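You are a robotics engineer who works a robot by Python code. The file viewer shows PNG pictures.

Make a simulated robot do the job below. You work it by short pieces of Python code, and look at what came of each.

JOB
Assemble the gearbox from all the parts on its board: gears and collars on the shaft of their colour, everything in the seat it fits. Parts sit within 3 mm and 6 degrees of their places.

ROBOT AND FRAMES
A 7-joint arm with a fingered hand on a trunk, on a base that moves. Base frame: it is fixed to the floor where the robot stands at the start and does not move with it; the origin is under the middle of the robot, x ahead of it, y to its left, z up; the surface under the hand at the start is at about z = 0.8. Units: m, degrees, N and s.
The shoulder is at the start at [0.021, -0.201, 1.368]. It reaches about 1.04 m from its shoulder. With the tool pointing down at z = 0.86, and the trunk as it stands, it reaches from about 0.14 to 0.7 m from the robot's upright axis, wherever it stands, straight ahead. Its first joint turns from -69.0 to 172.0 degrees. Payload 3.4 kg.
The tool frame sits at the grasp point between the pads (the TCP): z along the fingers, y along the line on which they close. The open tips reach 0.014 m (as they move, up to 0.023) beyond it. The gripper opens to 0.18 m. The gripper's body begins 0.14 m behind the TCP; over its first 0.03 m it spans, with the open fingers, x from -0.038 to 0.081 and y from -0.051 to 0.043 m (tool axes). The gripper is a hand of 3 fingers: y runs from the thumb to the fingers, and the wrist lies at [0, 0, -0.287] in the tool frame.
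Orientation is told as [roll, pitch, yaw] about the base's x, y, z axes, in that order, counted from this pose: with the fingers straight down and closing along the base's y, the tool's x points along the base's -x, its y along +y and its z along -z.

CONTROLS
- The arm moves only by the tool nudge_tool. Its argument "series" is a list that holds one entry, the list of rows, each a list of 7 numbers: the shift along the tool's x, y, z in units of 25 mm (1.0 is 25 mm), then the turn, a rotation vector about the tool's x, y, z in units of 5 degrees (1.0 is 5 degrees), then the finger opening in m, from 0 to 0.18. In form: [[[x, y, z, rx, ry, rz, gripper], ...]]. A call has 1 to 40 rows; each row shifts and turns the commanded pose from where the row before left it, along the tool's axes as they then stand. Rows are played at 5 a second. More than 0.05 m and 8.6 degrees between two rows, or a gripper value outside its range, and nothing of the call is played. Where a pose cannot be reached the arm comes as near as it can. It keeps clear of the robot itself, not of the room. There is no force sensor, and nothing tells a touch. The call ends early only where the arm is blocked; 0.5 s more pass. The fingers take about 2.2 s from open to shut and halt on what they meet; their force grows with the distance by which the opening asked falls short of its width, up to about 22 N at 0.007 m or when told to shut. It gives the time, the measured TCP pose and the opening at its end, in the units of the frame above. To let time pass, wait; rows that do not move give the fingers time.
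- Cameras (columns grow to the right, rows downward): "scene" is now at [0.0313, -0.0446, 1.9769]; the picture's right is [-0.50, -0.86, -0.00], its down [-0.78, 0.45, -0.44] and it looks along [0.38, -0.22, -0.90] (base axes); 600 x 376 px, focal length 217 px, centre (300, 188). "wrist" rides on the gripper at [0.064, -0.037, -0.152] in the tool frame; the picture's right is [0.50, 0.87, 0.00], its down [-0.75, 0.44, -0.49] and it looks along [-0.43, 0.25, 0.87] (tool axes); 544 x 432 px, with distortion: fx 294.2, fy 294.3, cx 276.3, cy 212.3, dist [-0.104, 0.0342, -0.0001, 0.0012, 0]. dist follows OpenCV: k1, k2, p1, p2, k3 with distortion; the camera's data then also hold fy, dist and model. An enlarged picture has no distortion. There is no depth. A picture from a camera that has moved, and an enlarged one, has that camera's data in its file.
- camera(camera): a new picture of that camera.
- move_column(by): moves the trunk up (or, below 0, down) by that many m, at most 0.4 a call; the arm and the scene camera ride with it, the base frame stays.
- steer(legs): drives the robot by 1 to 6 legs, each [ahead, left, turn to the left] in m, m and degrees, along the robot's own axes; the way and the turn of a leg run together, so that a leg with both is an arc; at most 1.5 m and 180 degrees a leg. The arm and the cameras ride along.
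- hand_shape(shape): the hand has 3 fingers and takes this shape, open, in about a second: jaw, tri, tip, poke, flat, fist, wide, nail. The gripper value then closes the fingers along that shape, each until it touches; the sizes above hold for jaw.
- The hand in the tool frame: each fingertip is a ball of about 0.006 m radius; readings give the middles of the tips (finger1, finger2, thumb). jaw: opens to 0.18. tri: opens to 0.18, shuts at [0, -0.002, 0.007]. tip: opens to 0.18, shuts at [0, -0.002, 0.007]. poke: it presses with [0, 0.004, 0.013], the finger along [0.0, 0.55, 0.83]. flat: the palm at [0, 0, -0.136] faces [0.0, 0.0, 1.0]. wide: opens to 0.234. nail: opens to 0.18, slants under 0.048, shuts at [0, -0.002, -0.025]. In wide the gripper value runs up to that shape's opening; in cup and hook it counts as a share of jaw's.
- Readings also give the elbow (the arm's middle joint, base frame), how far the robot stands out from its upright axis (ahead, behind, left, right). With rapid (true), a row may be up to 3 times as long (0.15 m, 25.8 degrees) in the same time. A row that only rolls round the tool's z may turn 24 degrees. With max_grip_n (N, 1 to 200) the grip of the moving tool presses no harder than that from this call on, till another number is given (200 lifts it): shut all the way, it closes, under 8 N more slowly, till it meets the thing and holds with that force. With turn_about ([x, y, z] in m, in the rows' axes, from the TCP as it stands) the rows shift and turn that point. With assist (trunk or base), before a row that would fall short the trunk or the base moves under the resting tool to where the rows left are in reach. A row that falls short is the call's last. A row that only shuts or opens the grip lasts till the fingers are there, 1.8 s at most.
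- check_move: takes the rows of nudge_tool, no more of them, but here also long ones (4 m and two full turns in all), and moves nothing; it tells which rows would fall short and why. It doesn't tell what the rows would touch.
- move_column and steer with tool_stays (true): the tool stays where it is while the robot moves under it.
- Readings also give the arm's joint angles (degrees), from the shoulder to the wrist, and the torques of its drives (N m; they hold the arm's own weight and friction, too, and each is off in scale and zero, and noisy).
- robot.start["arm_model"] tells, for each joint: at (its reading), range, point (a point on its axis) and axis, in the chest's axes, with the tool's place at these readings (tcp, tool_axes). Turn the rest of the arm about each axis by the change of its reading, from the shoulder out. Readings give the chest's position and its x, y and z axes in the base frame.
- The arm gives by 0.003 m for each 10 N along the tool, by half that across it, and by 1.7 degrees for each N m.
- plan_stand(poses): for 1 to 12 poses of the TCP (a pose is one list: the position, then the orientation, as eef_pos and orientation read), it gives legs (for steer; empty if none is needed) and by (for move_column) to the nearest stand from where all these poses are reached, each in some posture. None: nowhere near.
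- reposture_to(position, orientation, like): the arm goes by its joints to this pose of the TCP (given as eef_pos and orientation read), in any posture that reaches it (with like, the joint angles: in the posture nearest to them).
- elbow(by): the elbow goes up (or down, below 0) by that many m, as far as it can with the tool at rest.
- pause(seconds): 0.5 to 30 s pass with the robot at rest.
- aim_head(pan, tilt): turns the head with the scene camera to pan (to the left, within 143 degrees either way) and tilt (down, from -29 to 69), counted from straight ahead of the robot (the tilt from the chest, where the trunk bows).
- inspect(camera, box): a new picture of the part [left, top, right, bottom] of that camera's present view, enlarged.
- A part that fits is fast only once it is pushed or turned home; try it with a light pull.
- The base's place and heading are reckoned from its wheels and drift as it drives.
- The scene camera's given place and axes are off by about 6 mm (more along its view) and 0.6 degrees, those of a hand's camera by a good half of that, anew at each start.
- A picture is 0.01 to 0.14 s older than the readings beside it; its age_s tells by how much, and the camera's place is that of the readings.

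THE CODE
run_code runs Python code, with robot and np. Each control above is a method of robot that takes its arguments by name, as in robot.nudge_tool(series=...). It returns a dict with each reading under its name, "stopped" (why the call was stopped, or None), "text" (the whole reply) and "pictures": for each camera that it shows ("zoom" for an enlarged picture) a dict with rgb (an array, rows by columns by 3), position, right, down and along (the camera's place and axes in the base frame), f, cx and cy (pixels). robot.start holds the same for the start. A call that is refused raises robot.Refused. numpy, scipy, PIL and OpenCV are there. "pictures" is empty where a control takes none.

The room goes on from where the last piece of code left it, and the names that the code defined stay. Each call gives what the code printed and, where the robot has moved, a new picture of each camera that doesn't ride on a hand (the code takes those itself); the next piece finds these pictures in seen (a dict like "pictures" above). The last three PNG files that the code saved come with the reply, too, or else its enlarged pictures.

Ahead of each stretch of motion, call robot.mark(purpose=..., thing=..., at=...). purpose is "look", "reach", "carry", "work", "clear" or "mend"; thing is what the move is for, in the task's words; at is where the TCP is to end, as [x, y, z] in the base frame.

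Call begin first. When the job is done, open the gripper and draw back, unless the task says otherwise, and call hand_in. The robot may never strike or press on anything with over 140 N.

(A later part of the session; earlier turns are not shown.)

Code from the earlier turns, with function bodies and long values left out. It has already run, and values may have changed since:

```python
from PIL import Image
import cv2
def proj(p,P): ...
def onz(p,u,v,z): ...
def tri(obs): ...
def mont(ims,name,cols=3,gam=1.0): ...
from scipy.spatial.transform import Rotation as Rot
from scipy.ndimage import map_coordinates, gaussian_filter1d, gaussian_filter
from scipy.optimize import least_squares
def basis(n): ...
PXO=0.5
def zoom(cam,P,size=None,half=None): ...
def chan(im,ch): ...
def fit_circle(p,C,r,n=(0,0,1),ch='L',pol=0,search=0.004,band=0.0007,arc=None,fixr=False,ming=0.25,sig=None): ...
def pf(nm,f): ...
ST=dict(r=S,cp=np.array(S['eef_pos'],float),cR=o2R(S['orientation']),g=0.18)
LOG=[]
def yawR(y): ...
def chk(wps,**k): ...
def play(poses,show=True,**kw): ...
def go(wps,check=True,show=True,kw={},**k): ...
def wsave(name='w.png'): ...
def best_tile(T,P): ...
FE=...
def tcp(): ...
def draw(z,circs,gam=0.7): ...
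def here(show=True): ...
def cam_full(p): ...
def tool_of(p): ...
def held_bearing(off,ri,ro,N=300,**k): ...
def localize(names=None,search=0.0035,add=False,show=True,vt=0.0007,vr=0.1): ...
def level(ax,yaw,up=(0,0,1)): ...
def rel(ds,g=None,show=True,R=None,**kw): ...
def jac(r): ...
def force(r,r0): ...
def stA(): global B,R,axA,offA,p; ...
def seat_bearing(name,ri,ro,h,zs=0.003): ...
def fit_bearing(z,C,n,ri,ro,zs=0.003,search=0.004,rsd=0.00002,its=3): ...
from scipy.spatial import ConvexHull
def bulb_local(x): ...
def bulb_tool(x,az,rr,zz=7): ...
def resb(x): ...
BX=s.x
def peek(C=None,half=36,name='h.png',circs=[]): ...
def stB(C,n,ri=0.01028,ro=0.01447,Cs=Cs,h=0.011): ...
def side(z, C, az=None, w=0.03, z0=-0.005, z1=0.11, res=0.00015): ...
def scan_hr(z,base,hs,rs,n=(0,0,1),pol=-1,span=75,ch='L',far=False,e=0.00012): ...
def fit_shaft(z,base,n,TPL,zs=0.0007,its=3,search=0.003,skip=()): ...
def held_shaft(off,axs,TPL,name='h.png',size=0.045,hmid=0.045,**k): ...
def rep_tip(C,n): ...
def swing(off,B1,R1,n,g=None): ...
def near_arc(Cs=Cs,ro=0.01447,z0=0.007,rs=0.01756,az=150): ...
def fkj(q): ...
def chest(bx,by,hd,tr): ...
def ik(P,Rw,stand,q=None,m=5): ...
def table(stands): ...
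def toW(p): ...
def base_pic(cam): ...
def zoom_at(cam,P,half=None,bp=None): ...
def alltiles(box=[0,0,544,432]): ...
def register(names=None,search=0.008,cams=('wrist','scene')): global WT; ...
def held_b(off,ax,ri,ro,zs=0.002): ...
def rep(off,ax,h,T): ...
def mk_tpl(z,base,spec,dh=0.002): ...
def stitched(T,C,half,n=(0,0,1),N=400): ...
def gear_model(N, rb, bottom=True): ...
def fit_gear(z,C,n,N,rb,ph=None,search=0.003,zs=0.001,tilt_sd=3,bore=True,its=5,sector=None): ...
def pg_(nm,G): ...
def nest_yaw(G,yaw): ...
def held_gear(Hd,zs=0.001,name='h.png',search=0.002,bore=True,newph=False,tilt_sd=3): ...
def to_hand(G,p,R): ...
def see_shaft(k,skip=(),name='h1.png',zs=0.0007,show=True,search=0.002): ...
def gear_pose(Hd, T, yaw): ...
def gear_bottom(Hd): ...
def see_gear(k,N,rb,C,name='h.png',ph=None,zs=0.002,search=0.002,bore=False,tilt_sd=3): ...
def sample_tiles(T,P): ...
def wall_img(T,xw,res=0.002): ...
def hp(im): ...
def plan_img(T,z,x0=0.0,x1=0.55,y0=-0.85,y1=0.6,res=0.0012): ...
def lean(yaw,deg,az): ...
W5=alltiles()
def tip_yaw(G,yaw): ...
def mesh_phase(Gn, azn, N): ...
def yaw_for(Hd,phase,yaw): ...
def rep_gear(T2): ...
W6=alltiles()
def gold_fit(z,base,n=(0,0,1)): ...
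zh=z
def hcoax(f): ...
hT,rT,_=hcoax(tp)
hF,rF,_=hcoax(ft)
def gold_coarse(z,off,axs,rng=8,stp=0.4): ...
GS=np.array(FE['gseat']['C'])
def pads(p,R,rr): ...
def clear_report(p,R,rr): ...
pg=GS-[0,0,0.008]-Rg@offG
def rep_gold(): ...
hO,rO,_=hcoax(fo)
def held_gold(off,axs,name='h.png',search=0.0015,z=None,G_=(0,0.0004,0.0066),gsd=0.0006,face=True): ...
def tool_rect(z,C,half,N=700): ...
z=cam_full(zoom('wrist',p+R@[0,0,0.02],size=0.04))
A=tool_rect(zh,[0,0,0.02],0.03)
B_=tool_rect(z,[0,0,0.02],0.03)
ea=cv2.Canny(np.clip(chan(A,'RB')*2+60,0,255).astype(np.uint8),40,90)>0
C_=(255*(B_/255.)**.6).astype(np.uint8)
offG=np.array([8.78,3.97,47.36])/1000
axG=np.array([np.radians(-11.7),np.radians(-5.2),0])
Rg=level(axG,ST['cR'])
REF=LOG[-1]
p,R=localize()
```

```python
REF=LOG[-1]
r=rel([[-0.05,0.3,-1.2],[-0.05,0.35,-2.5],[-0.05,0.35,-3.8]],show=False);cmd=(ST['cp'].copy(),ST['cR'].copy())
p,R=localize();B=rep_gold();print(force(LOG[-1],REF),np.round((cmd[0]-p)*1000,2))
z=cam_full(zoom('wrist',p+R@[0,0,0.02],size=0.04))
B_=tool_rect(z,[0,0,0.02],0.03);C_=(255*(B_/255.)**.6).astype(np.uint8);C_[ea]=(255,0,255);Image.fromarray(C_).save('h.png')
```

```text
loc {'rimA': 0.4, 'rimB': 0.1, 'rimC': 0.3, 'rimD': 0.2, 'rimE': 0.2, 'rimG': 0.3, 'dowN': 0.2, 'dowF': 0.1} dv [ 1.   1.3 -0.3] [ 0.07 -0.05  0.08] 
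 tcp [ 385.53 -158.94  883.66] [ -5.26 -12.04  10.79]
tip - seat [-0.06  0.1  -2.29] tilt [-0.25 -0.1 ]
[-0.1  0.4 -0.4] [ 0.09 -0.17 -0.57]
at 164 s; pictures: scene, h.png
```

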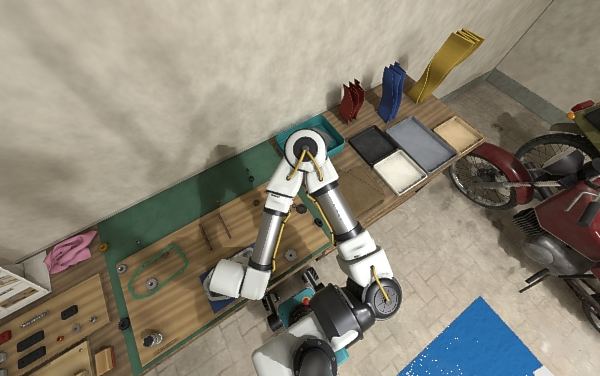

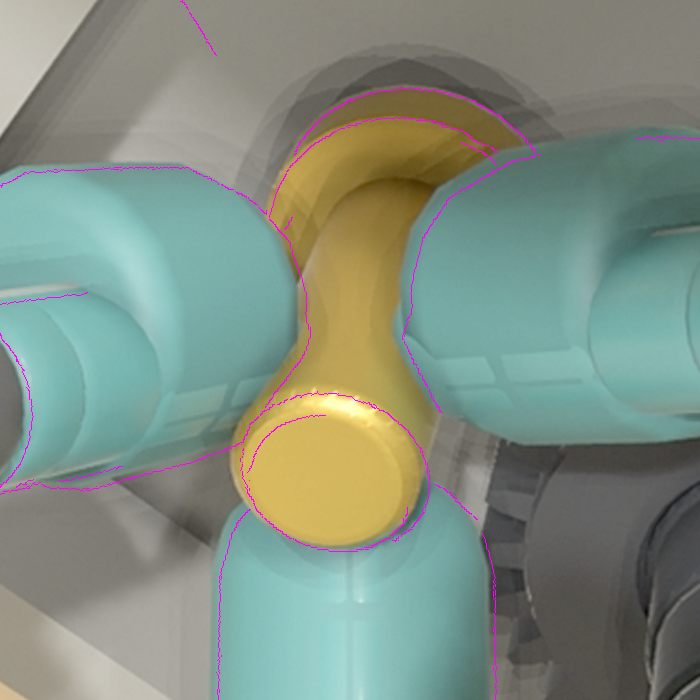

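```python
ST['cp'],ST['cR']=cmd
robot.mark(purpose='work',thing='gold shaft',at=[float(x) for x in pg])
r=rel([[0,0,-1.8],[0,0,-3.6],[0,0,-5.2],[0,0,-6.6]],show=False);cmd=(ST['cp'].copy(),ST['cR'].copy())
p,R=localize();B=rep_gold();print(force(LOG[-1],REF),np.round((cmd[0]-p)*1000,2))
z=cam_full(zoom('wrist',p+R@[0,0,0.02],size=0.04))
B_=tool_rect(z,[0,0,0.02],0.03);C_=(255*(B_/255.)**.6).astype(np.uint8);C_[ea]=(255,0,255)
b0=GS-[0,0,0.008]
mont([C_,cv2.resize(draw(z,[(b0+[0,0,hO],rO),(b0+[0,0,hF],rF),(b0+[0,0,0.008],0.013)],gam=0.6),None,fx=1.6,fy=1.6,interpolation=cv2.INTER_CUBIC)],'h.png',cols=2)
```

```text
loc {'rimA': 0.4, 'rimB': 0.1, 'rimC': 0.2, 'rimD': 0.2, 'rimE': 0.2, 'rimG': 0.3, 'dowN': 0.2, 'dowF': 0.1} dv [ 2.8 -0.8  0.5] [ 0.07 -0.02 -0.02] 
 tcp [ 385.71 -158.64  878.03] [ -5.21 -12.03  10.77]
tip - seat [ 0.1   0.43 -7.92] tilt [-0.23 -0.15]
[-0.4  1.1  3.1] [-0.09 -0.47 -1.54]
at 165 s; pictures: scene, h.png
```

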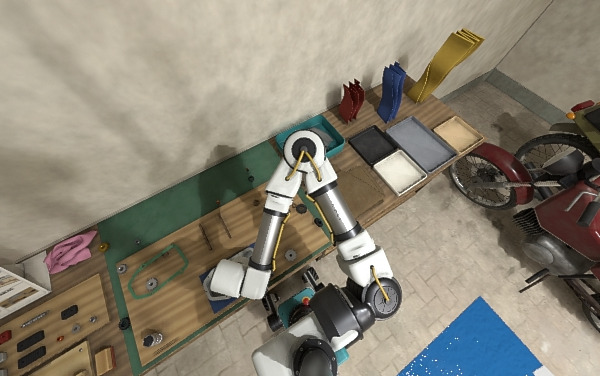

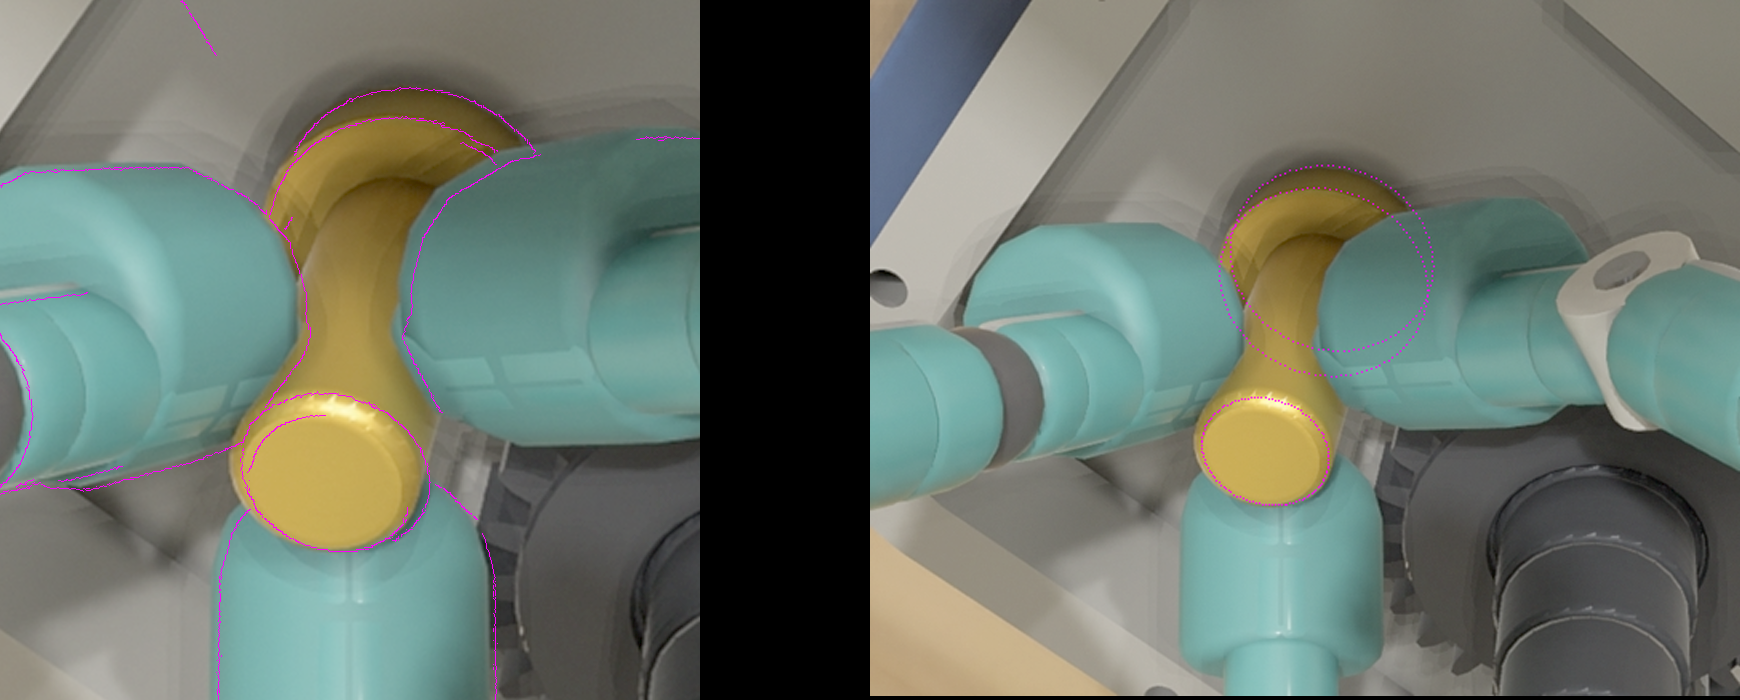

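```python
ST['cp'],ST['cR']=cmd
r=rel([[0,0,-1.5],[0,0,-3.0]],show=False);cmd=(ST['cp'].copy(),ST['cR'].copy())
p,R=localize();B=rep_gold();print(force(LOG[-1],REF),np.round((cmd[0]-p)*1000,2))
D2=np.array([0.812,-0.335,0.7973]);D1=np.array([0.718,-0.144,0.7973])
ims=[]
for D in(D2,D1):
    z=cam_full(zoom('wrist',D+[0,0,0.01],half=45));ims.append(draw(z,[(D,0.005),(D+[0,0,0.022],0.005)]))
    for T in(W5,W6):
        q=cam_full(best_tile(T,D+[0,0,0.01]));ims.append(draw(q,[(D,0.005),(D+[0,0,0.022],0.005)]))
mont(ims,'h.png',cols=3)
```

```text
loc {'rimA': 0.4, 'rimB': 0.1, 'rimC': 0.3, 'rimD': 0.4, 'rimE': 0.2, 'rimG': 0.3, 'dowN': 0.3, 'dowF': 0.1} dv [0.3 0.3 0.2] [ 0.11 -0.06  0.03] 
 tcp [ 385.58 -158.3   877.45] [ -5.21 -12.15  10.8 ]
tip - seat [ 0.07  0.79 -8.5 ] tilt [-0.34 -0.17]
[-0.7  0.8  8.9] [ 0.03 -0.81 -3.96]
at 166 s; pictures: scene, h.png
```

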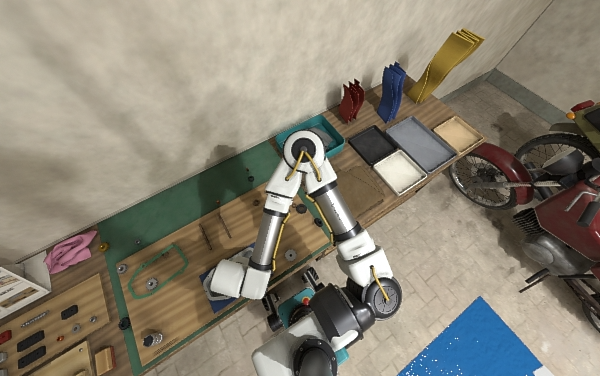

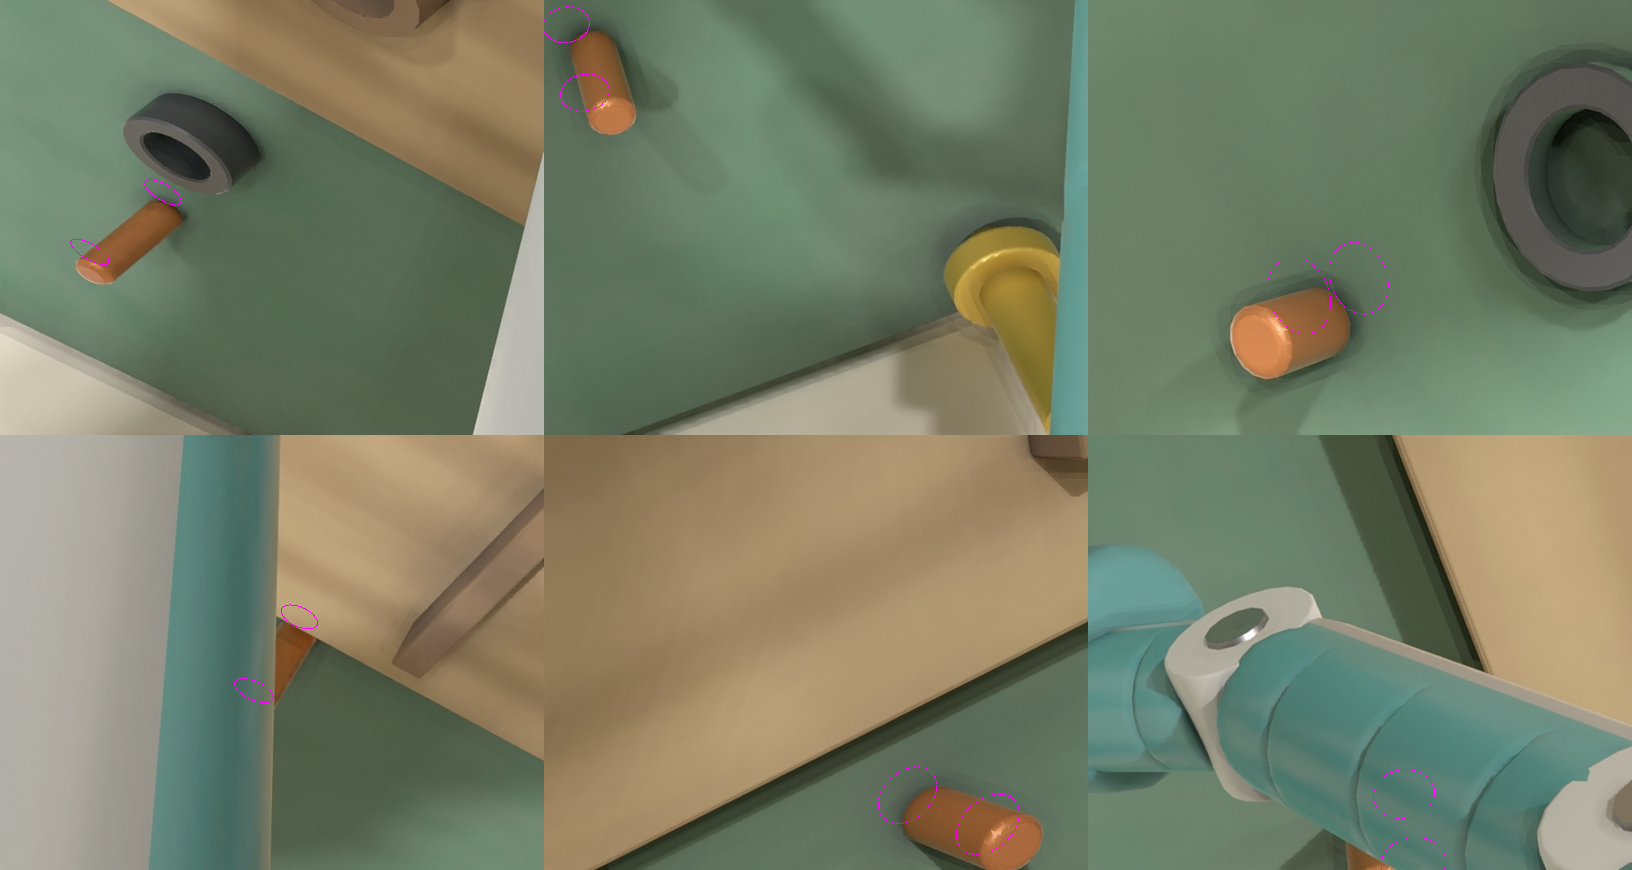

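```python
za=cam_full(zoom('wrist',D2+[0,0,0.01],half=45));qb=cam_full(best_tile(W5,D2+[0,0,0.01]));qc=cam_full(best_tile(W6,D2+[0,0,0.01]))
X,e=tri([(za,95,271),(qb,68,117),(qc,169,342)]);print(X,e)
qd=cam_full(best_tile(W5,D1+[0,0,0.01]));X1=onz(qd,471,408,X[2]);print(X1)
D2=np.array([X[0],X[1],0.7973]);D1=np.array([X1[0],X1[1],0.7973]);HD=X[2]-0.7973
mont([draw(q,[(D,0.005),(D+[0,0,HD],0.005)]) for q,D in((za,D2),(qb,D2),(qc,D2),(qd,D1))],'h.png',cols=2)
f=fit_circle(qc,[0.765,-0.328,0.8093],0.0086,pol=1,search=0.012);pf('collar',f)
```

```text
[ 0.82190917 -0.33288381  0.81889727] [0.00024285477516176833, 0.0006968474996318839, 0.0004891442983314308]
[ 0.72356309 -0.13999213  0.81889727]
collar [ 767.72 -327.68  809.3 ] r 8.77 rms 0.134 frac 0.63
at 166 s; pictures: h.png
```

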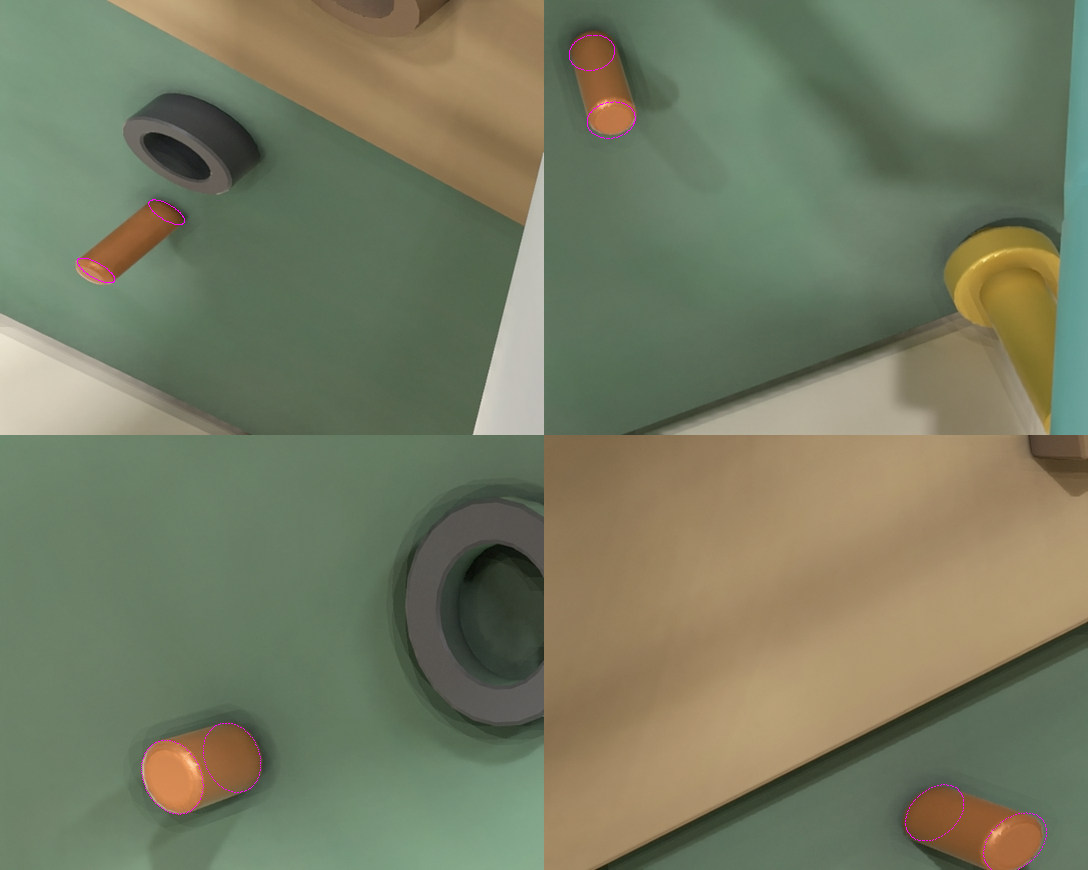

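```python
RD=yawR(-32);pd=D2+[0,0,0.017+0.007]
p0=ST['cp'].copy();R0_=ST['cR'].copy()
wps=[(p0+[0,0,0.045],R0_,0.026),(p0+[0.06,-0.02,0.07],lean(0,8,165),0.024),(pd+[-0.03,0.012,0.07],RD,0.022),(pd+[0,0,0.028],RD,0.022)]
print(chk(wps+[(pd,RD,0.02)]))
for yw in(-32,-20,0,30):
    print(yw,chk([(p0+[0,0,0.045],R0_,0.026),(pd+[0,0,0.028],yawR(yw),0.022),(pd,yawR(yw),0.02)]))
```

```text
every row is in reach
-32 every row is in reach
-20 every row is in reach
0 every row is in reach
30 every row is in reach
at 166 s; pictures: scene
```

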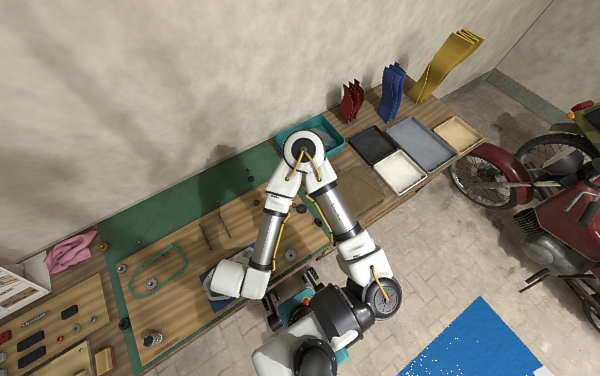

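```python
ST['cp'],ST['cR']=cmd
robot.mark(purpose='clear',thing='gold shaft',at=[float(x) for x in p0+[0,0,0.045]])
c=cmd[0]+[0,0,0.003]
r=play([(c,cmd[1],0.0),(c,cmd[1],0.026)],show=False)
r=go([(p0+[0,0,0.04],R0_,0.026)],v=0.02,v0=0.008,v1=0.02,show=False)
p,R=localize()
z=cam_full(zoom('wrist',GS+[0,0,0.02],size=0.035))
Image.fromarray(cv2.resize(draw(z,[(b0+[0,0,hT],rT),(b0+[0,0,hF],rF),(b0+[0,0,0.008],0.013)],gam=0.6),None,fx=1.5,fy=1.5,interpolation=cv2.INTER_CUBIC)).save('h.png')
d=z['position']-b0;az=np.degrees(np.arctan2(d[1],d[0]))
ft=fit_circle(z,b0+[0,0,hF],rF,ch='RB',pol=-1,search=0.001,arc=[az+60,az+120,az-120,az-60],band=0.0004,fixr=True);pf('fl top',ft)
fb=fit_circle(z,b0+[0,0,0.008],0.013,ch='RB',pol=-1,search=0.001,arc=[az-70,az+70],band=0.0004,fixr=True);pf('fl bot',fb)
fo=fit_circle(z,b0+[0,0,hO],rO,ch='RB',pol=-1,search=0.001,arc=[az+100,az+260],band=0.0005);pf('top',fo)
robot.mark(purpose='reach',thing='dowel',at=[float(x) for x in pd])
r=go(wps[1:],v=0.042,v0=0.02,v1=0.008,blend=0.04)
p,R=here()
z=cam_full(zoom('wrist',D2+[0,0,0.012],size=0.025));zd=z
Image.fromarray(draw(z,[(D2,0.005),(D2+[0,0,HD],0.005)])).save('h1.png')
```

```text
loc {'rimA': 0.3, 'rimB': 0.1, 'rimD': 0.2, 'rimE': 0.2, 'rimG': 0.2, 'dowN': 0.2, 'dowF': 0.1} dv [ 2.5  0.7 -0.4] [0.12 0.05 0.09] 
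 tcp [ 385.25 -158.37  918.09] [ -5.21 -12.07  10.76]
fl top [ 387.2  -159.33  843.96] r 13.0 rms 0.052 frac 0.79
fl bot [ 387.51 -159.21  837.64] r 13.0 rms 0.071 frac 0.91
top [ 386.79 -159.59  880.83] r 7.39 rms 0.031 frac 1.0
t 172.3 pos [0.8182, -0.3278, 0.8493] ori [-0.2, 0.1, -31.9] w 0.0226 stopped None
  cmd-meas mm [ 3.7 -5.1  0. ] tips [[0.0154, 0.0087, 0.0068], [-0.0164, 0.0096, 0.0066], [-0.0003, -0.0168, 0.0088]] q [102.8, 12.9, -106.0, 57.6, 103.1, -81.4, -15.1] elbow [0.491, -0.4923, 1.1888] tq [30.0, 0.98, 7.47, -1.67, -0.53, 0.09, -0.04]
tcp [ 822.62 -334.75  849.92] [ -0.28   0.18 -31.81]
at 172 s; pictures: scene, h.png, h1.png
```

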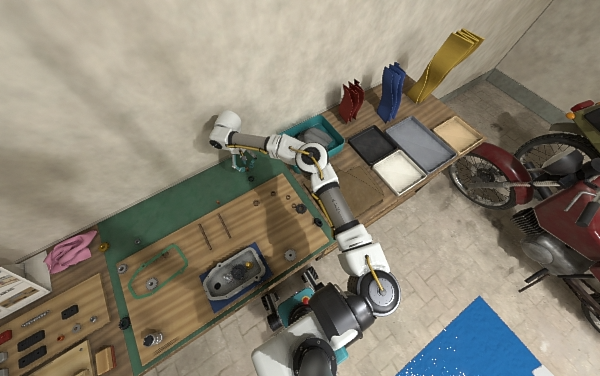

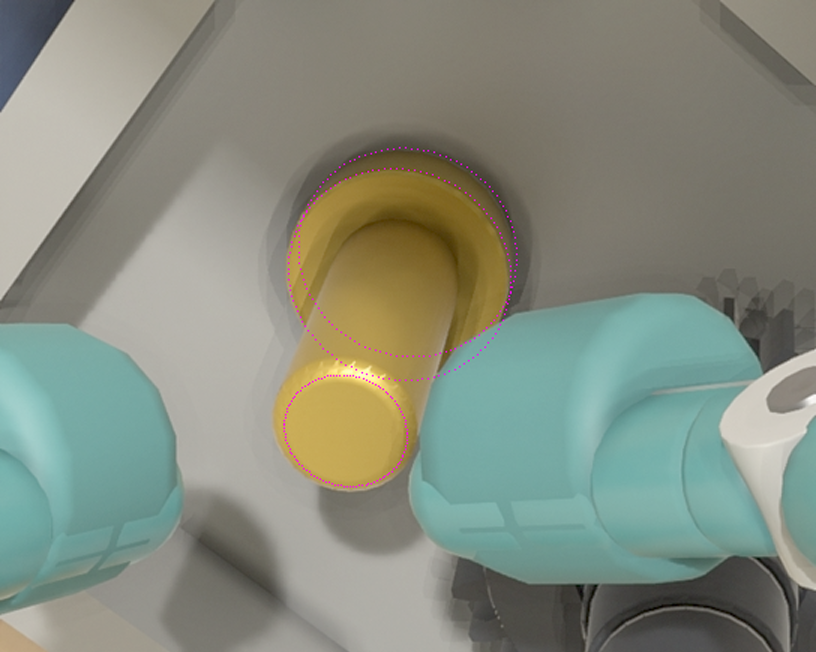

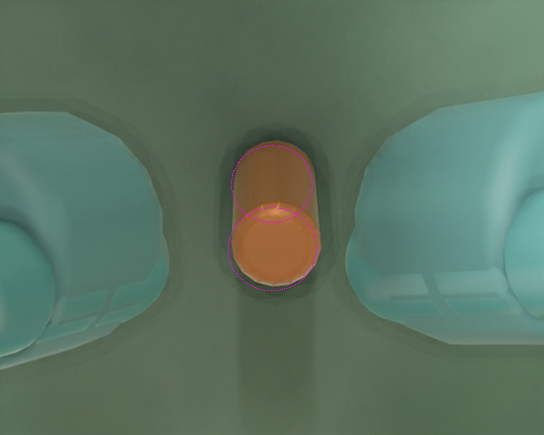

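```python
def hull_pts(z,B,n,prof):
    a,b,n=basis(n);th=np.radians(np.arange(0,360,4.));D=np.cos(th)[:,None]*a+np.sin(th)[:,None]*b
    uv=proj(z,np.concatenate([B+h*n+r_*D for r_,h in prof]))-PXO;return uv[ConvexHull(uv).vertices]
def hull_dist(V,E):
    Ed=np.roll(V,-1,0)-V;Nn=np.stack([Ed[:,1],-Ed[:,0]],1);Nn/=np.linalg.norm(Nn,axis=1)[:,None]+1e-12
    return ((E[:,None]-V[None])*Nn[None]).sum(-1).max(1)
def hull_edges(z,V,ch,band,pol=-1,occl=None,step=2.0,ming=2.0):
    I=chan(z['rgb'],ch) if isinstance(ch,str) else ch(z['rgb']);Vc=np.vstack([V,V[:1]]);s=np.concatenate([[0],np.cumsum(np.linalg.norm(np.diff(Vc,axis=0),axis=1))])
    f=lambda t:np.stack([np.interp(t%s[-1],s,Vc[:,k]) for k in(0,1)],1);t=np.arange(0,s[-1],step);P=f(t);T=f(t+2)-f(t-2);Nn=np.stack([T[:,1],-T[:,0]],1);Nn/=np.linalg.norm(Nn,axis=1)[:,None]
    o=np.arange(-band-3,band+3.01,0.5);Q=P[:,None]+o[None,:,None]*Nn[:,None]
    g=pol*gaussian_filter1d(map_coordinates(I,[Q[...,1],Q[...,0]],order=1,mode='nearest'),2.0,axis=1,order=1)*2;g[:,np.abs(o)>band]=-9
    k=g.argmax(1);ii=np.arange(len(k));m=g[ii,k];gl,gr=g[ii,k-1],g[ii,k+1];ok=(gl>-9)&(gr>-9)&(m>ming)
    E=P+Nn*(o[k]+0.5*np.clip(0.5*(gl-gr)/np.minimum(gl-2*m+gr,-1e-9),-1,1))[:,None]
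    if occl is not None: ok&=~occl(E,Nn)
    return E[ok],len(t)
def teal_mask(z):
    c=z['rgb'].astype(int);return (c[...,1]-c[...,0]>20)&(c[...,2]-c[...,0]>16)
def dprof(r_=0.005,H=0.022,c=0.001): return [(r_-c,0),(r_,c),(r_,H-c),(r_-c,H)]
B=D2.copy();x=np.array([0,0,0.005,0.022,0.001])
for band in(8,4,3):
    E,nt=hull_edges(zd,hull_pts(zd,D2+[x[0],x[1],0],(0,0,1),dprof(*x[2:])),'RB',band)
    s=least_squares(lambda x:np.concatenate([hull_dist(hull_pts(zd,D2+[x[0],x[1],0],(0,0,1),dprof(*x[2:])),E),[(x[4]-0.001)/0.0002]]),x,x_scale=0.001,loss='soft_l1',f_scale=0.5,diff_step=None);x=s.x
print(np.round(x*1000,2),len(E),nt,s.fun.std())
DP=dprof(*x[2:]);D2m=D2+[x[0],x[1],0];print(D2m)
def show_hull(z,V,E=None,name='h.png',k=2):
    im=cv2.resize((255*(z['rgb']/255.)**.65).astype(np.uint8),None,fx=k,fy=k,interpolation=cv2.INTER_CUBIC)
    cv2.polylines(im,[np.round((V+0.5)*k-0.5).astype(np.int32)],True,(255,0,255),1)
    if E is not None:
        for u,v in np.round((E+0.5)*k-0.5).astype(int): im[v:v+2,u:u+2]=(255,255,0)
    if name: Image.fromarray(im).save(name)
    return im
_=show_hull(zd,hull_pts(zd,D2m,(0,0,1),DP),E)
```

```text
[-0.91  0.43  4.97 23.25  1.  ] 191 194 0.4219260800467175
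[ 0.82100038 -0.33245588  0.7973    ]
at 172 s; pictures: h.png
```

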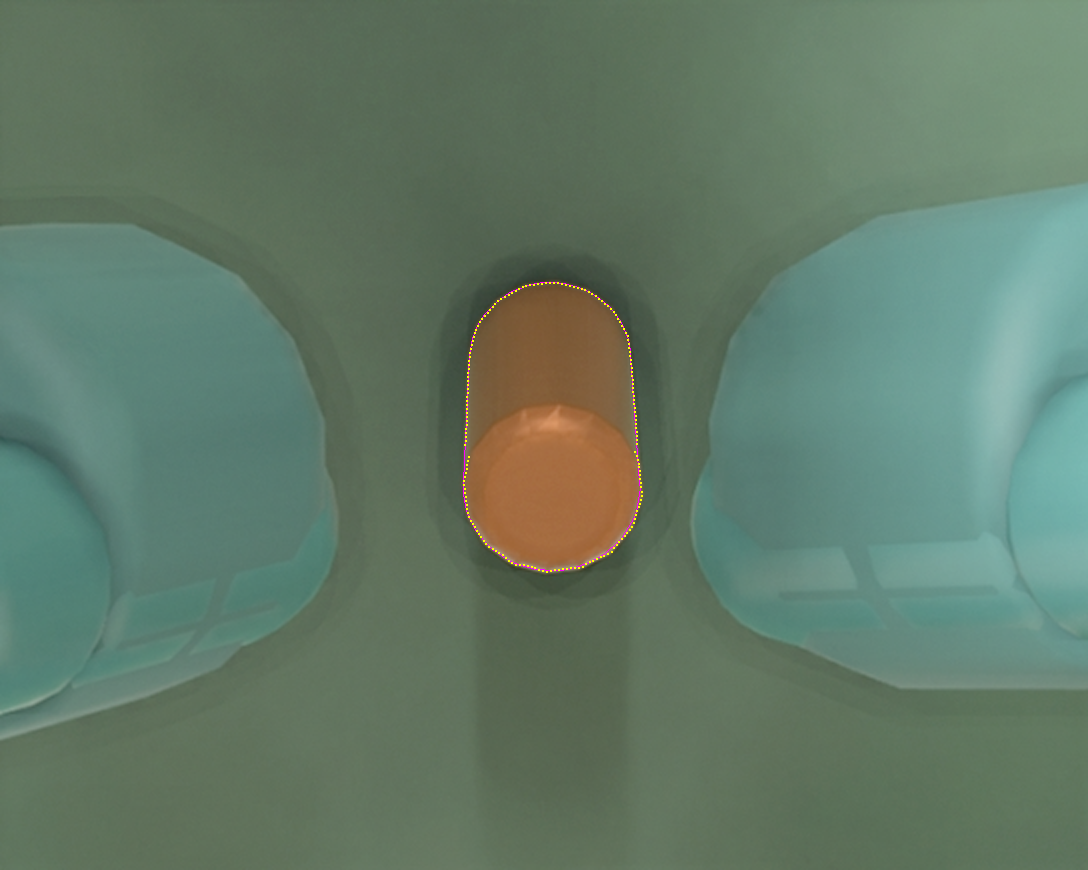

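```python
L=bulb_local(BX);k=L[:,0].argmin();print('innermost',L[k],'lowest',L[L[:,2].argmax()])
pd=D2m+[0,0,0.017+0.007]
r=go([(pd+[0,0,0.016],RD,0.02),(pd,RD,0.018)],v=0.012,v0=0.008,v1=0.005,blend=0.006,show=False)
p,R=here()
def orange(rgb):
    c=rgb.astype(float);return c[...,0]-c[...,1]
def occl_teal(z,inside=False):
    m=teal_mask(z)
    def f(E,Nn):
        Q=np.round(E+Nn*4).astype(int);Q[:,0]=Q[:,0].clip(0,m.shape[1]-1);Q[:,1]=Q[:,1].clip(0,m.shape[0]-1);return m[Q[:,1],Q[:,0]]
    return f
def see_dowel(B,z=None,name='h.png',bands=(10,4,3)):
    z=z or cam_full(zoom('wrist',B+[0,0,0.012],size=0.025));x=np.zeros(2)
    for band in bands:
        E,nt=hull_edges(z,hull_pts(z,B+[x[0],x[1],0],(0,0,1),DP),'RB',band)
        s=least_squares(lambda x:hull_dist(hull_pts(z,B+[x[0],x[1],0],(0,0,1),DP),E),x,x_scale=0.001,loss='cauchy',f_scale=0.7);x=s.x
    B=B+[x[0],x[1],0];show_hull(z,hull_pts(z,B,(0,0,1),DP),E,name);print('dowel',np.round(B*1000,2),len(E),nt,round(np.median(np.abs(s.fun)),2));return B,z
Bd,zd2=see_dowel(D2m);print('dowel - tcp',np.round((Bd-p)*1000,2))
```

```text
innermost [-4.55704612e+00  1.27315902e-15  6.79472982e-01] lowest [11.06014705  0.         12.82810801]
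tcp [ 820.51 -330.95  820.94] [  0.27  -0.24 -32.23]
dowel [ 820.17 -331.87  797.3 ] 203 205 0.26
dowel - tcp [ -0.35  -0.93 -23.64]
at 174 s; pictures: scene, h.png
```

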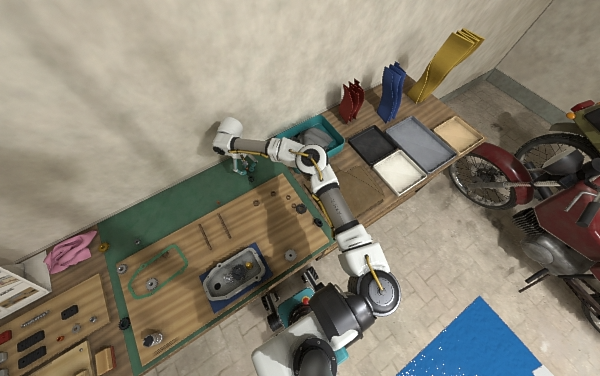

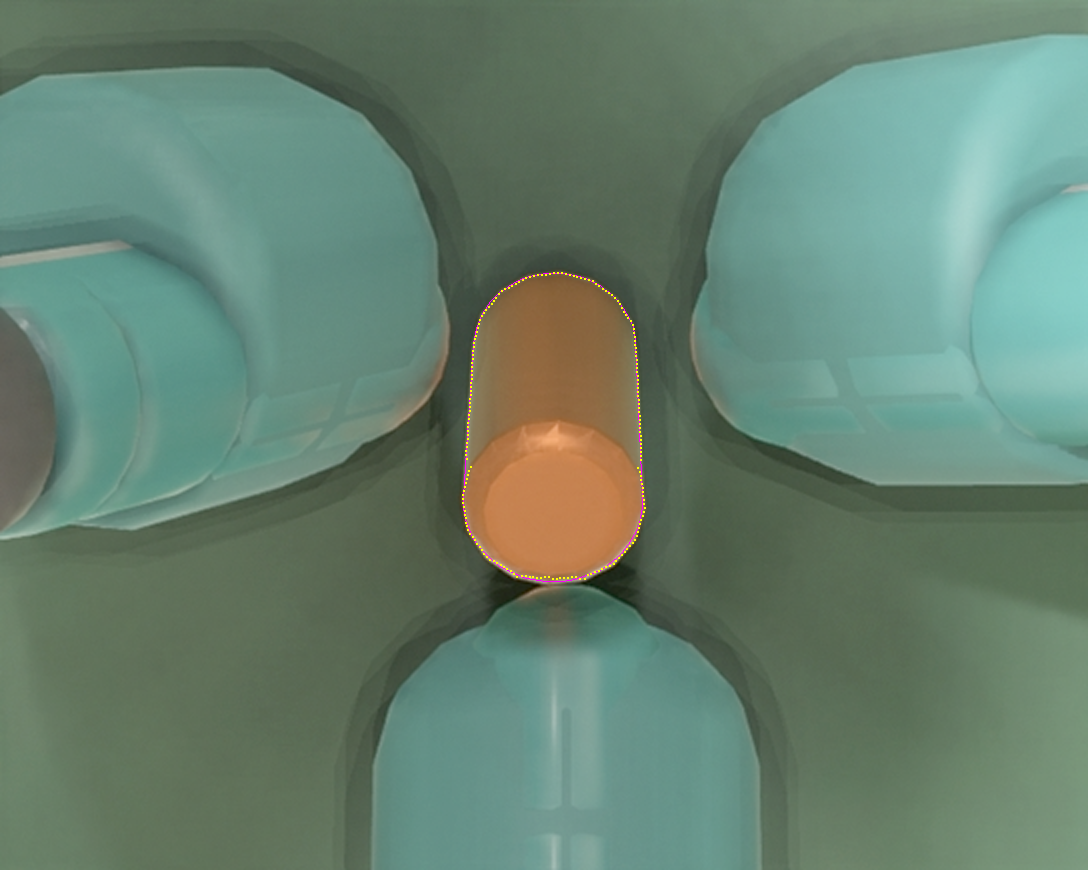

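```python
c=ST['cp']+np.array([-0.55,-1.25,0.4])/1000
r=play([(c,ST['cR'],0.015),(c,ST['cR'],0.0)],max_grip_n=14)
p,R=here()
z=cam_full(zoom('wrist',p+R@[0,0,0.012],size=0.025));_=show_hull(z,hull_pts(z,Bd,(0,0,1),DP))
```

```text
t 175.0 pos [0.8163, -0.3253, 0.8214] ori [0.4, -0.3, -32.4] w 0.0125 stopped None
  cmd-meas mm [ 3.7 -6.9 -0.1] tips [[0.0066, 0.0042, 0.0066], [-0.0068, 0.0033, 0.0059], [0.0, -0.0082, 0.0053]] q [101.6, 13.2, -108.1, 59.3, 102.7, -77.8, -13.6] elbow [0.488, -0.4954, 1.1807] tq [30.52, 1.03, 7.79, -2.02, -0.43, 0.07, -0.08]
tcp [ 819.45 -332.76  821.36] [  0.31  -0.23 -32.25]
at 175 s; pictures: scene, h.png
```

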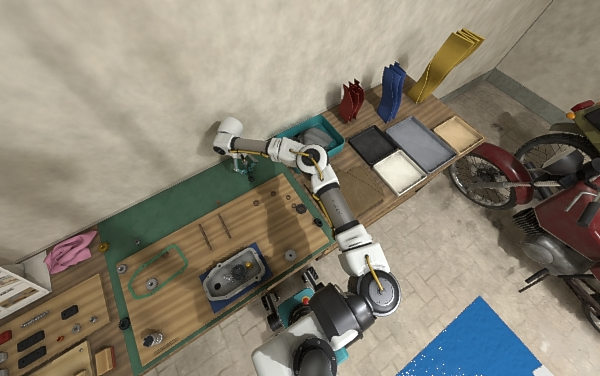

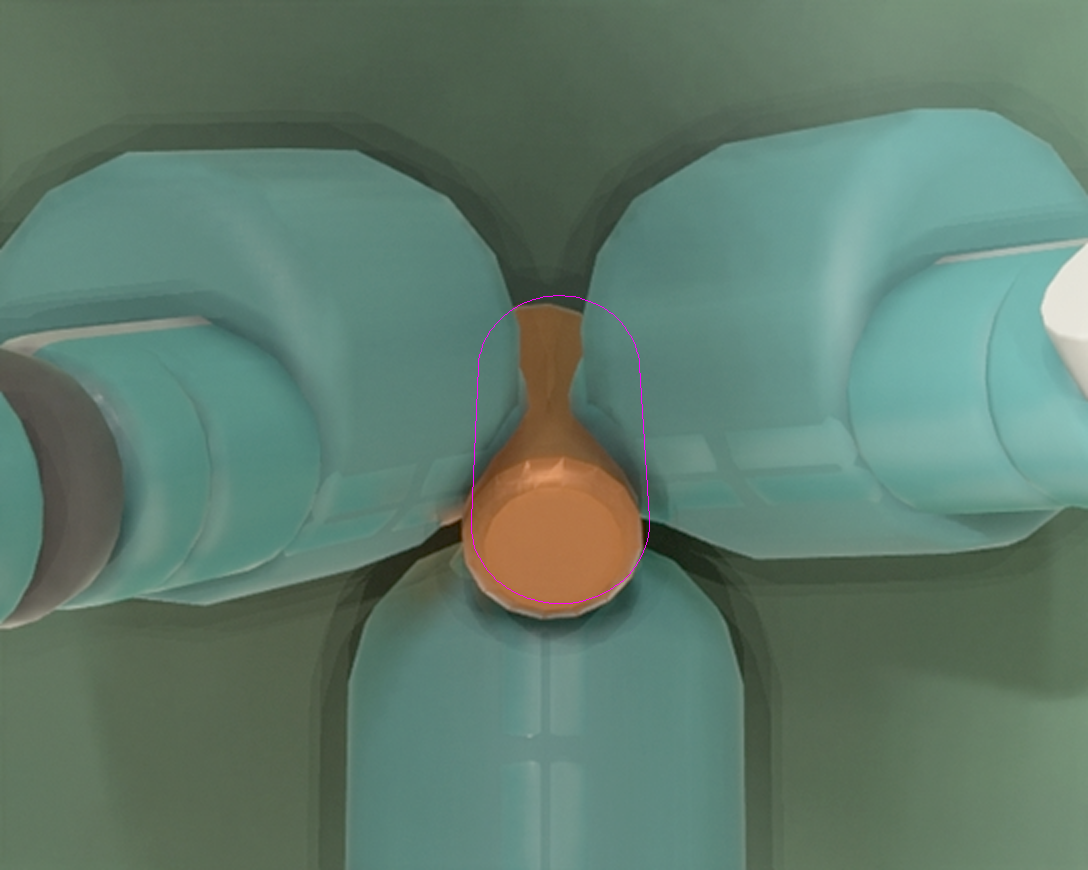

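```python
def held_dowel(off,axs,name='h.png',bands=(10,5,3),hsd=0.0004,gsd=0.001):
    p,R=ST['cp'],ST['cR'];z=cam_full(zoom('wrist',p+R@[0,0,0.012],size=0.025));p,R=tool_of(z);m=teal_mask(z)
    a,b,n0=basis(axs);x=np.zeros(5);H=DP[-1][1]
    def un(x):
        n=n0+x[3]*a+x[4]*b;n/=np.linalg.norm(n);return off+x[:3],n
    for band in bands:
        o,n=un(x);B=p+R@o;N_=R@n;V=hull_pts(z,B,N_,DP);ut=proj(z,B+(H-0.001)*N_)-PXO;ub=proj(z,B+0.001*N_)-PXO;dv=(ut-ub)/np.linalg.norm(ut-ub)
        def oc(E,Nn):
            top=(E-ut)@dv>-4;Q=np.round(E+Nn*5).astype(int);Q2=np.round(E-Nn*4).astype(int)
            tl=cv2.dilate(m.astype(np.uint8),np.ones((5,5)))>0
            return ~(top|(((E-ub)@dv<0)&~tl[Q[:,1],Q[:,0]]&~tl[Q2[:,1],Q2[:,0]]))
        E,nt=hull_edges(z,V,'RB',band,occl=oc,step=1.0);isb=(E-ub)@dv<0
        def res(x):
            o,n=un(x);d=hull_dist(hull_pts(z,p+R@o,R@n,DP),E)*np.where(isb,1,0.6)
            return np.concatenate([d,[(o[2]-off[2])/hsd*2],np.cross(np.array([0,0.0002,0.0066])-o,n)/gsd*2,x[3:]/np.radians(3)])
        s=least_squares(res,x,x_scale=[.001]*3+[.01]*2,loss='soft_l1',f_scale=1.0);x=s.x
    o,n=un(x);show_hull(z,hull_pts(z,p+R@o,R@n,DP),E,name)
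    print('dowel tip in hand',np.round(o*1000,2),'axis',np.round(np.degrees(n[:2]),2),'bottom pts',isb.sum(),'top pts',(~isb).sum(),'med',round(np.median(np.abs(s.fun)),2));return o,n
offD,axD=held_dowel(np.array([0,0.0002,0.0238]),np.array([0,0,-1.]))
DF=np.array(FE['dowF']['C']);DN=np.array(FE['dowN']['C']);print(DF,DN)
```

```text
dowel tip in hand [-1.03  0.1  23.65] axis [0.56 2.45] bottom pts 31 top pts 139 med 0.32
[ 0.44004726 -0.05950419  0.86156499] [ 0.32927104 -0.16698837  0.86156499]
at 175 s; pictures: h.png
```

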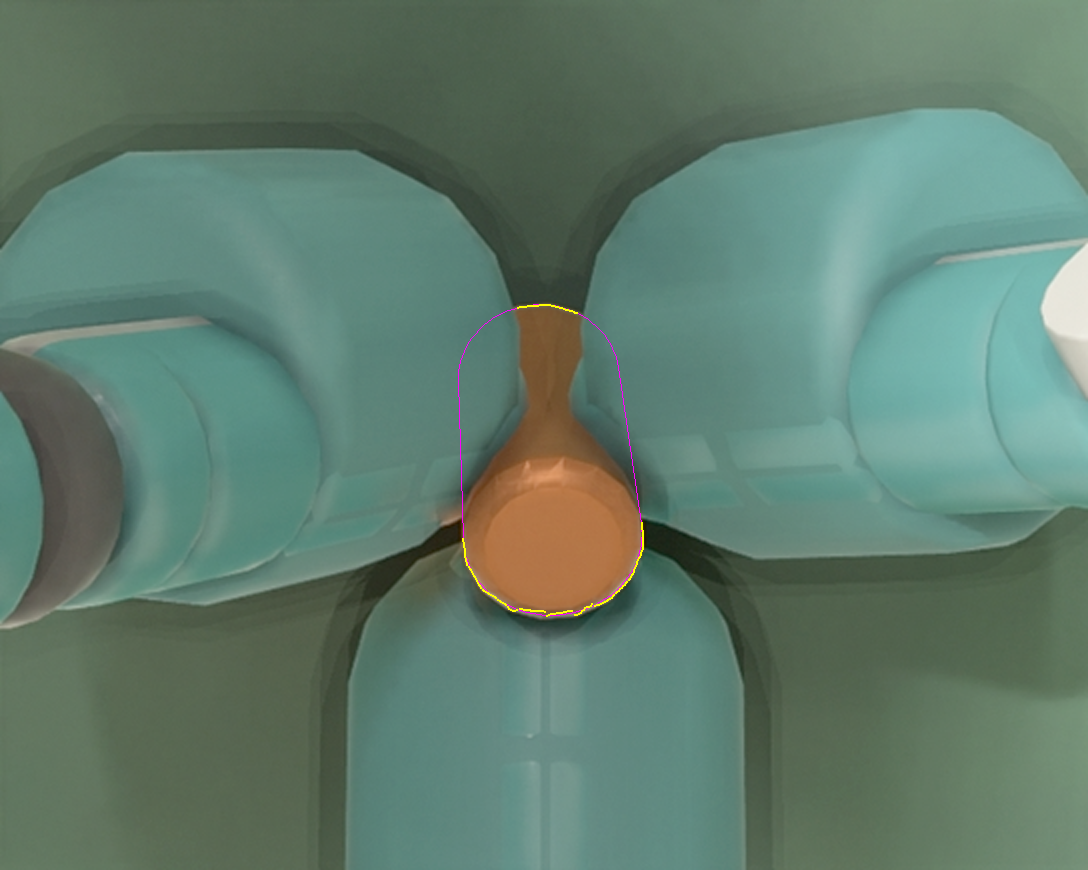

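```python
def hull_poly(z,B,F,prof,N):
    th=np.arange(N)*2*np.pi/N;D=np.cos(th)[:,None]*F[:,0]+np.sin(th)[:,None]*F[:,1]
    uv=proj(z,np.concatenate([B+h*F[:,2]+r_*D for r_,h in prof]))-PXO;return uv[ConvexHull(uv).vertices]
def Fz(ph): return Rot.from_euler('z',ph).as_matrix()
def fit_dowel_up(z,B,Ns=(12,14,16,18,20,24),free=True,show=True):
    E,nt=hull_edges(z,hull_pts(z,B,(0,0,1),DP),'RB',4,step=1.0);out=[]
    for N in Ns:
        for ph in np.arange(4)/4*2*np.pi/N:
            f=lambda x:np.concatenate([hull_dist(hull_poly(z,B+[x[0],x[1],0],Fz(x[2]),dprof(x[3],x[4],0.001),N),E),[] if free else [(x[3]-DPP[1][0])/2e-5,(x[4]-DPP[-1][1])/5e-5]])
            s=least_squares(f,[0,0,ph,0.005,0.02325],x_scale=[.001,.001,.1,.001,.001],loss='cauchy',f_scale=0.4);out.append((s.cost,N,s.x))
    out.sort(key=lambda t:t[0])
    if show: print([(round(c,1),N,np.round(x*[1e3,1e3,57.3,1e3,1e3],2).tolist()) for c,N,x in out[:7]])
    return out[0]
for z_,B_ in((zd,D2m),(zd2,Bd)): c_,ND,x=fit_dowel_up(z_,B_)
```

```text
[(np.float64(11.5), 16, [-0.03, 0.01, 16.5, 5.01, 23.37]), (np.float64(11.5), 16, [-0.03, 0.01, 16.5, 5.01, 23.37]), (np.float64(11.5), 16, [-0.03, 0.01, -6.0, 5.01, 23.37]), (np.float64(11.5), 16, [-0.03, 0.01, -6.0, 5.01, 23.37]), (np.float64(16.5), 24, [0.0, 0.01, 10.52, 5.0, 23.25]), (np.float64(16.5), 24, [0.0, 0.01, 10.52, 5.0, 23.25]), (np.float64(16.5), 24, [0.0, 0.01, -4.48, 5.0, 23.25])]
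[(np.float64(20.0), 16, [-0.03, 0.0, -5.85, 4.99, 23.39]), (np.float64(20.0), 16, [-0.03, 0.0, 16.65, 4.99, 23.39]), (np.float64(20.0), 16, [-0.03, 0.0, 16.65, 4.99, 23.39]), (np.float64(20.0), 16, [-0.03, 0.0, 16.65, 4.99, 23.39]), (np.float64(22.8), 24, [0.02, 0.01, 8.05, 4.99, 23.21]), (np.float64(22.8), 24, [0.02, 0.01, 8.05, 4.99, 23.21]), (np.float64(22.8), 24, [0.02, 0.01, 8.05, 4.99, 23.21])]
at 175 s; pictures: none, as the robot has not moved
```

```python
DPP=dprof(0.005,0.02338,0.001)
def held_dowel(Dh,name='h.png',bands=(10,5,3),hsd=0.0004,gsd=0.001):
    p,R=ST['cp'],ST['cR'];z=cam_full(zoom('wrist',p+R@[0,0,0.012],size=0.025));p,R=tool_of(z);m=teal_mask(z);tl=cv2.dilate(m.astype(np.uint8),np.ones((5,5)))>0
    x=np.zeros(6);H=DPP[-1][1];off=Dh['off']
    un=lambda x:(off+x[:3],Dh['F']@Rot.from_rotvec(x[3:]).as_matrix())
    for band in bands:
        o,F=un(x);B=p+R@o;N_=R@F[:,2];V=hull_poly(z,B,R@F,DPP,16);ut=proj(z,B+(H-0.001)*N_)-PXO;ub=proj(z,B+0.001*N_)-PXO;dv=(ut-ub)/np.linalg.norm(ut-ub)
        def oc(E,Nn):
            top=(E-ut)@dv>-4;Q=np.round(E+Nn*5).astype(int);Q2=np.round(E-Nn*4).astype(int)
            return ~(top|(((E-ub)@dv<0)&~tl[Q[:,1],Q[:,0]]&~tl[Q2[:,1],Q2[:,0]]))
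        E,nt=hull_edges(z,V,'RB',band,occl=oc,step=1.0);isb=(E-ub)@dv<0
        def res(x):
            o,F=un(x);d=hull_dist(hull_poly(z,p+R@o,R@F,DPP,16),E)*np.where(isb,1,0.6)
            return np.concatenate([d,[(o[2]-off[2])/hsd*2],np.cross(np.array([0,0.0002,0.0066])-o,F[:,2])/gsd*2,x[3:5]/np.radians(3),[x[5]/np.radians(0.7)]])
        s=least_squares(res,x,x_scale=[.001]*3+[.01]*3,loss='soft_l1',f_scale=1.0);x=s.x
    o,F=un(x);show_hull(z,hull_poly(z,p+R@o,R@F,DPP,16),E,name)
    print('dowel tip in hand',np.round(o*1000,2),'axis',np.round(np.degrees(F[:2,2]),2),'spin',round(np.degrees(x[5]),1),'bottom pts',isb.sum(),'top pts',(~isb).sum(),'med',round(np.median(np.abs(s.fun)),2));return dict(off=o,F=F)
p,R=ST['cp'],ST['cR']
Dh0=dict(off=np.array([-0.0005,0.0002,0.0238]),F=R.T@Fz(np.radians(16.6)))
Dh=held_dowel(Dh0)
robot.mark(purpose='carry',thing='dowel',at=[float(x) for x in DF+[0,0,0.018]])
Rg=level(Dh['F'][:,2],-32);pg=DF-Rg@Dh['off'];p0=ST['cp'].copy()
r=go([(p0+[0,0,0.03],None,0.0),(p0+[-0.08,0.06,0.09],Rg,0.0),(pg+[0.025,-0.018,0.045],Rg,0.0),(pg+[0,0,0.012],Rg,0.0)],v=0.042,v0=0.008,v1=0.006,blend=0.03)
p,R=localize();REF=LOG[-1]
Dh=held_dowel(Dh,name='h1.png')
def rep_dowel(C):
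    p,R=ST['cp'],ST['cR'];B=p+R@Dh['off'];print('tip - hole',np.round((B-C)*1000,2),'tilt',np.round(np.degrees((R@Dh['F'][:,2])[:2]),2));return B
B=rep_dowel(DF);w=wsave()
```

```text
dowel tip in hand [-0.97  0.08 23.57] axis [0.57 2.36] spin -0.5 bottom pts 32 top pts 140 med 0.4
t 179.2 pos [0.4351, -0.0537, 0.8984] ori [2.4, 0.5, -32.0] w 0.0126 stopped None
  cmd-meas mm [ 3.8 -6.3 -1.3] tips [[0.0066, 0.0042, 0.0066], [-0.0075, 0.0045, 0.0048], [-0.0005, -0.0087, 0.0057]] q [119.4, 0.8, -101.8, 118.3, 104.2, -68.1, 55.0] elbow [0.4663, -0.4127, 1.2986] tq [19.68, 3.75, 9.46, -2.68, -0.36, 0.0, -0.13]
loc {'rimA': 0.2, 'rimB': 0.1, 'rimF': 0.1, 'rimG': 0.2, 'seatD': 0.2} dv [ 1.3 -1.1 -0.5] [-0.03 -0.05 -0.01] 
 tcp [438.66 -59.28 896.84] [  2.23   0.68 -31.98]
dowel tip in hand [-1.03  0.05 23.54] axis [0.66 1.06] spin -0.7 bottom pts 28 top pts 141 med 0.33
tip - hole [-0.24  0.64 11.74] tilt [-0.6 -1. ]
at 179 s; pictures: scene, h.png, h1.png, w.png
```

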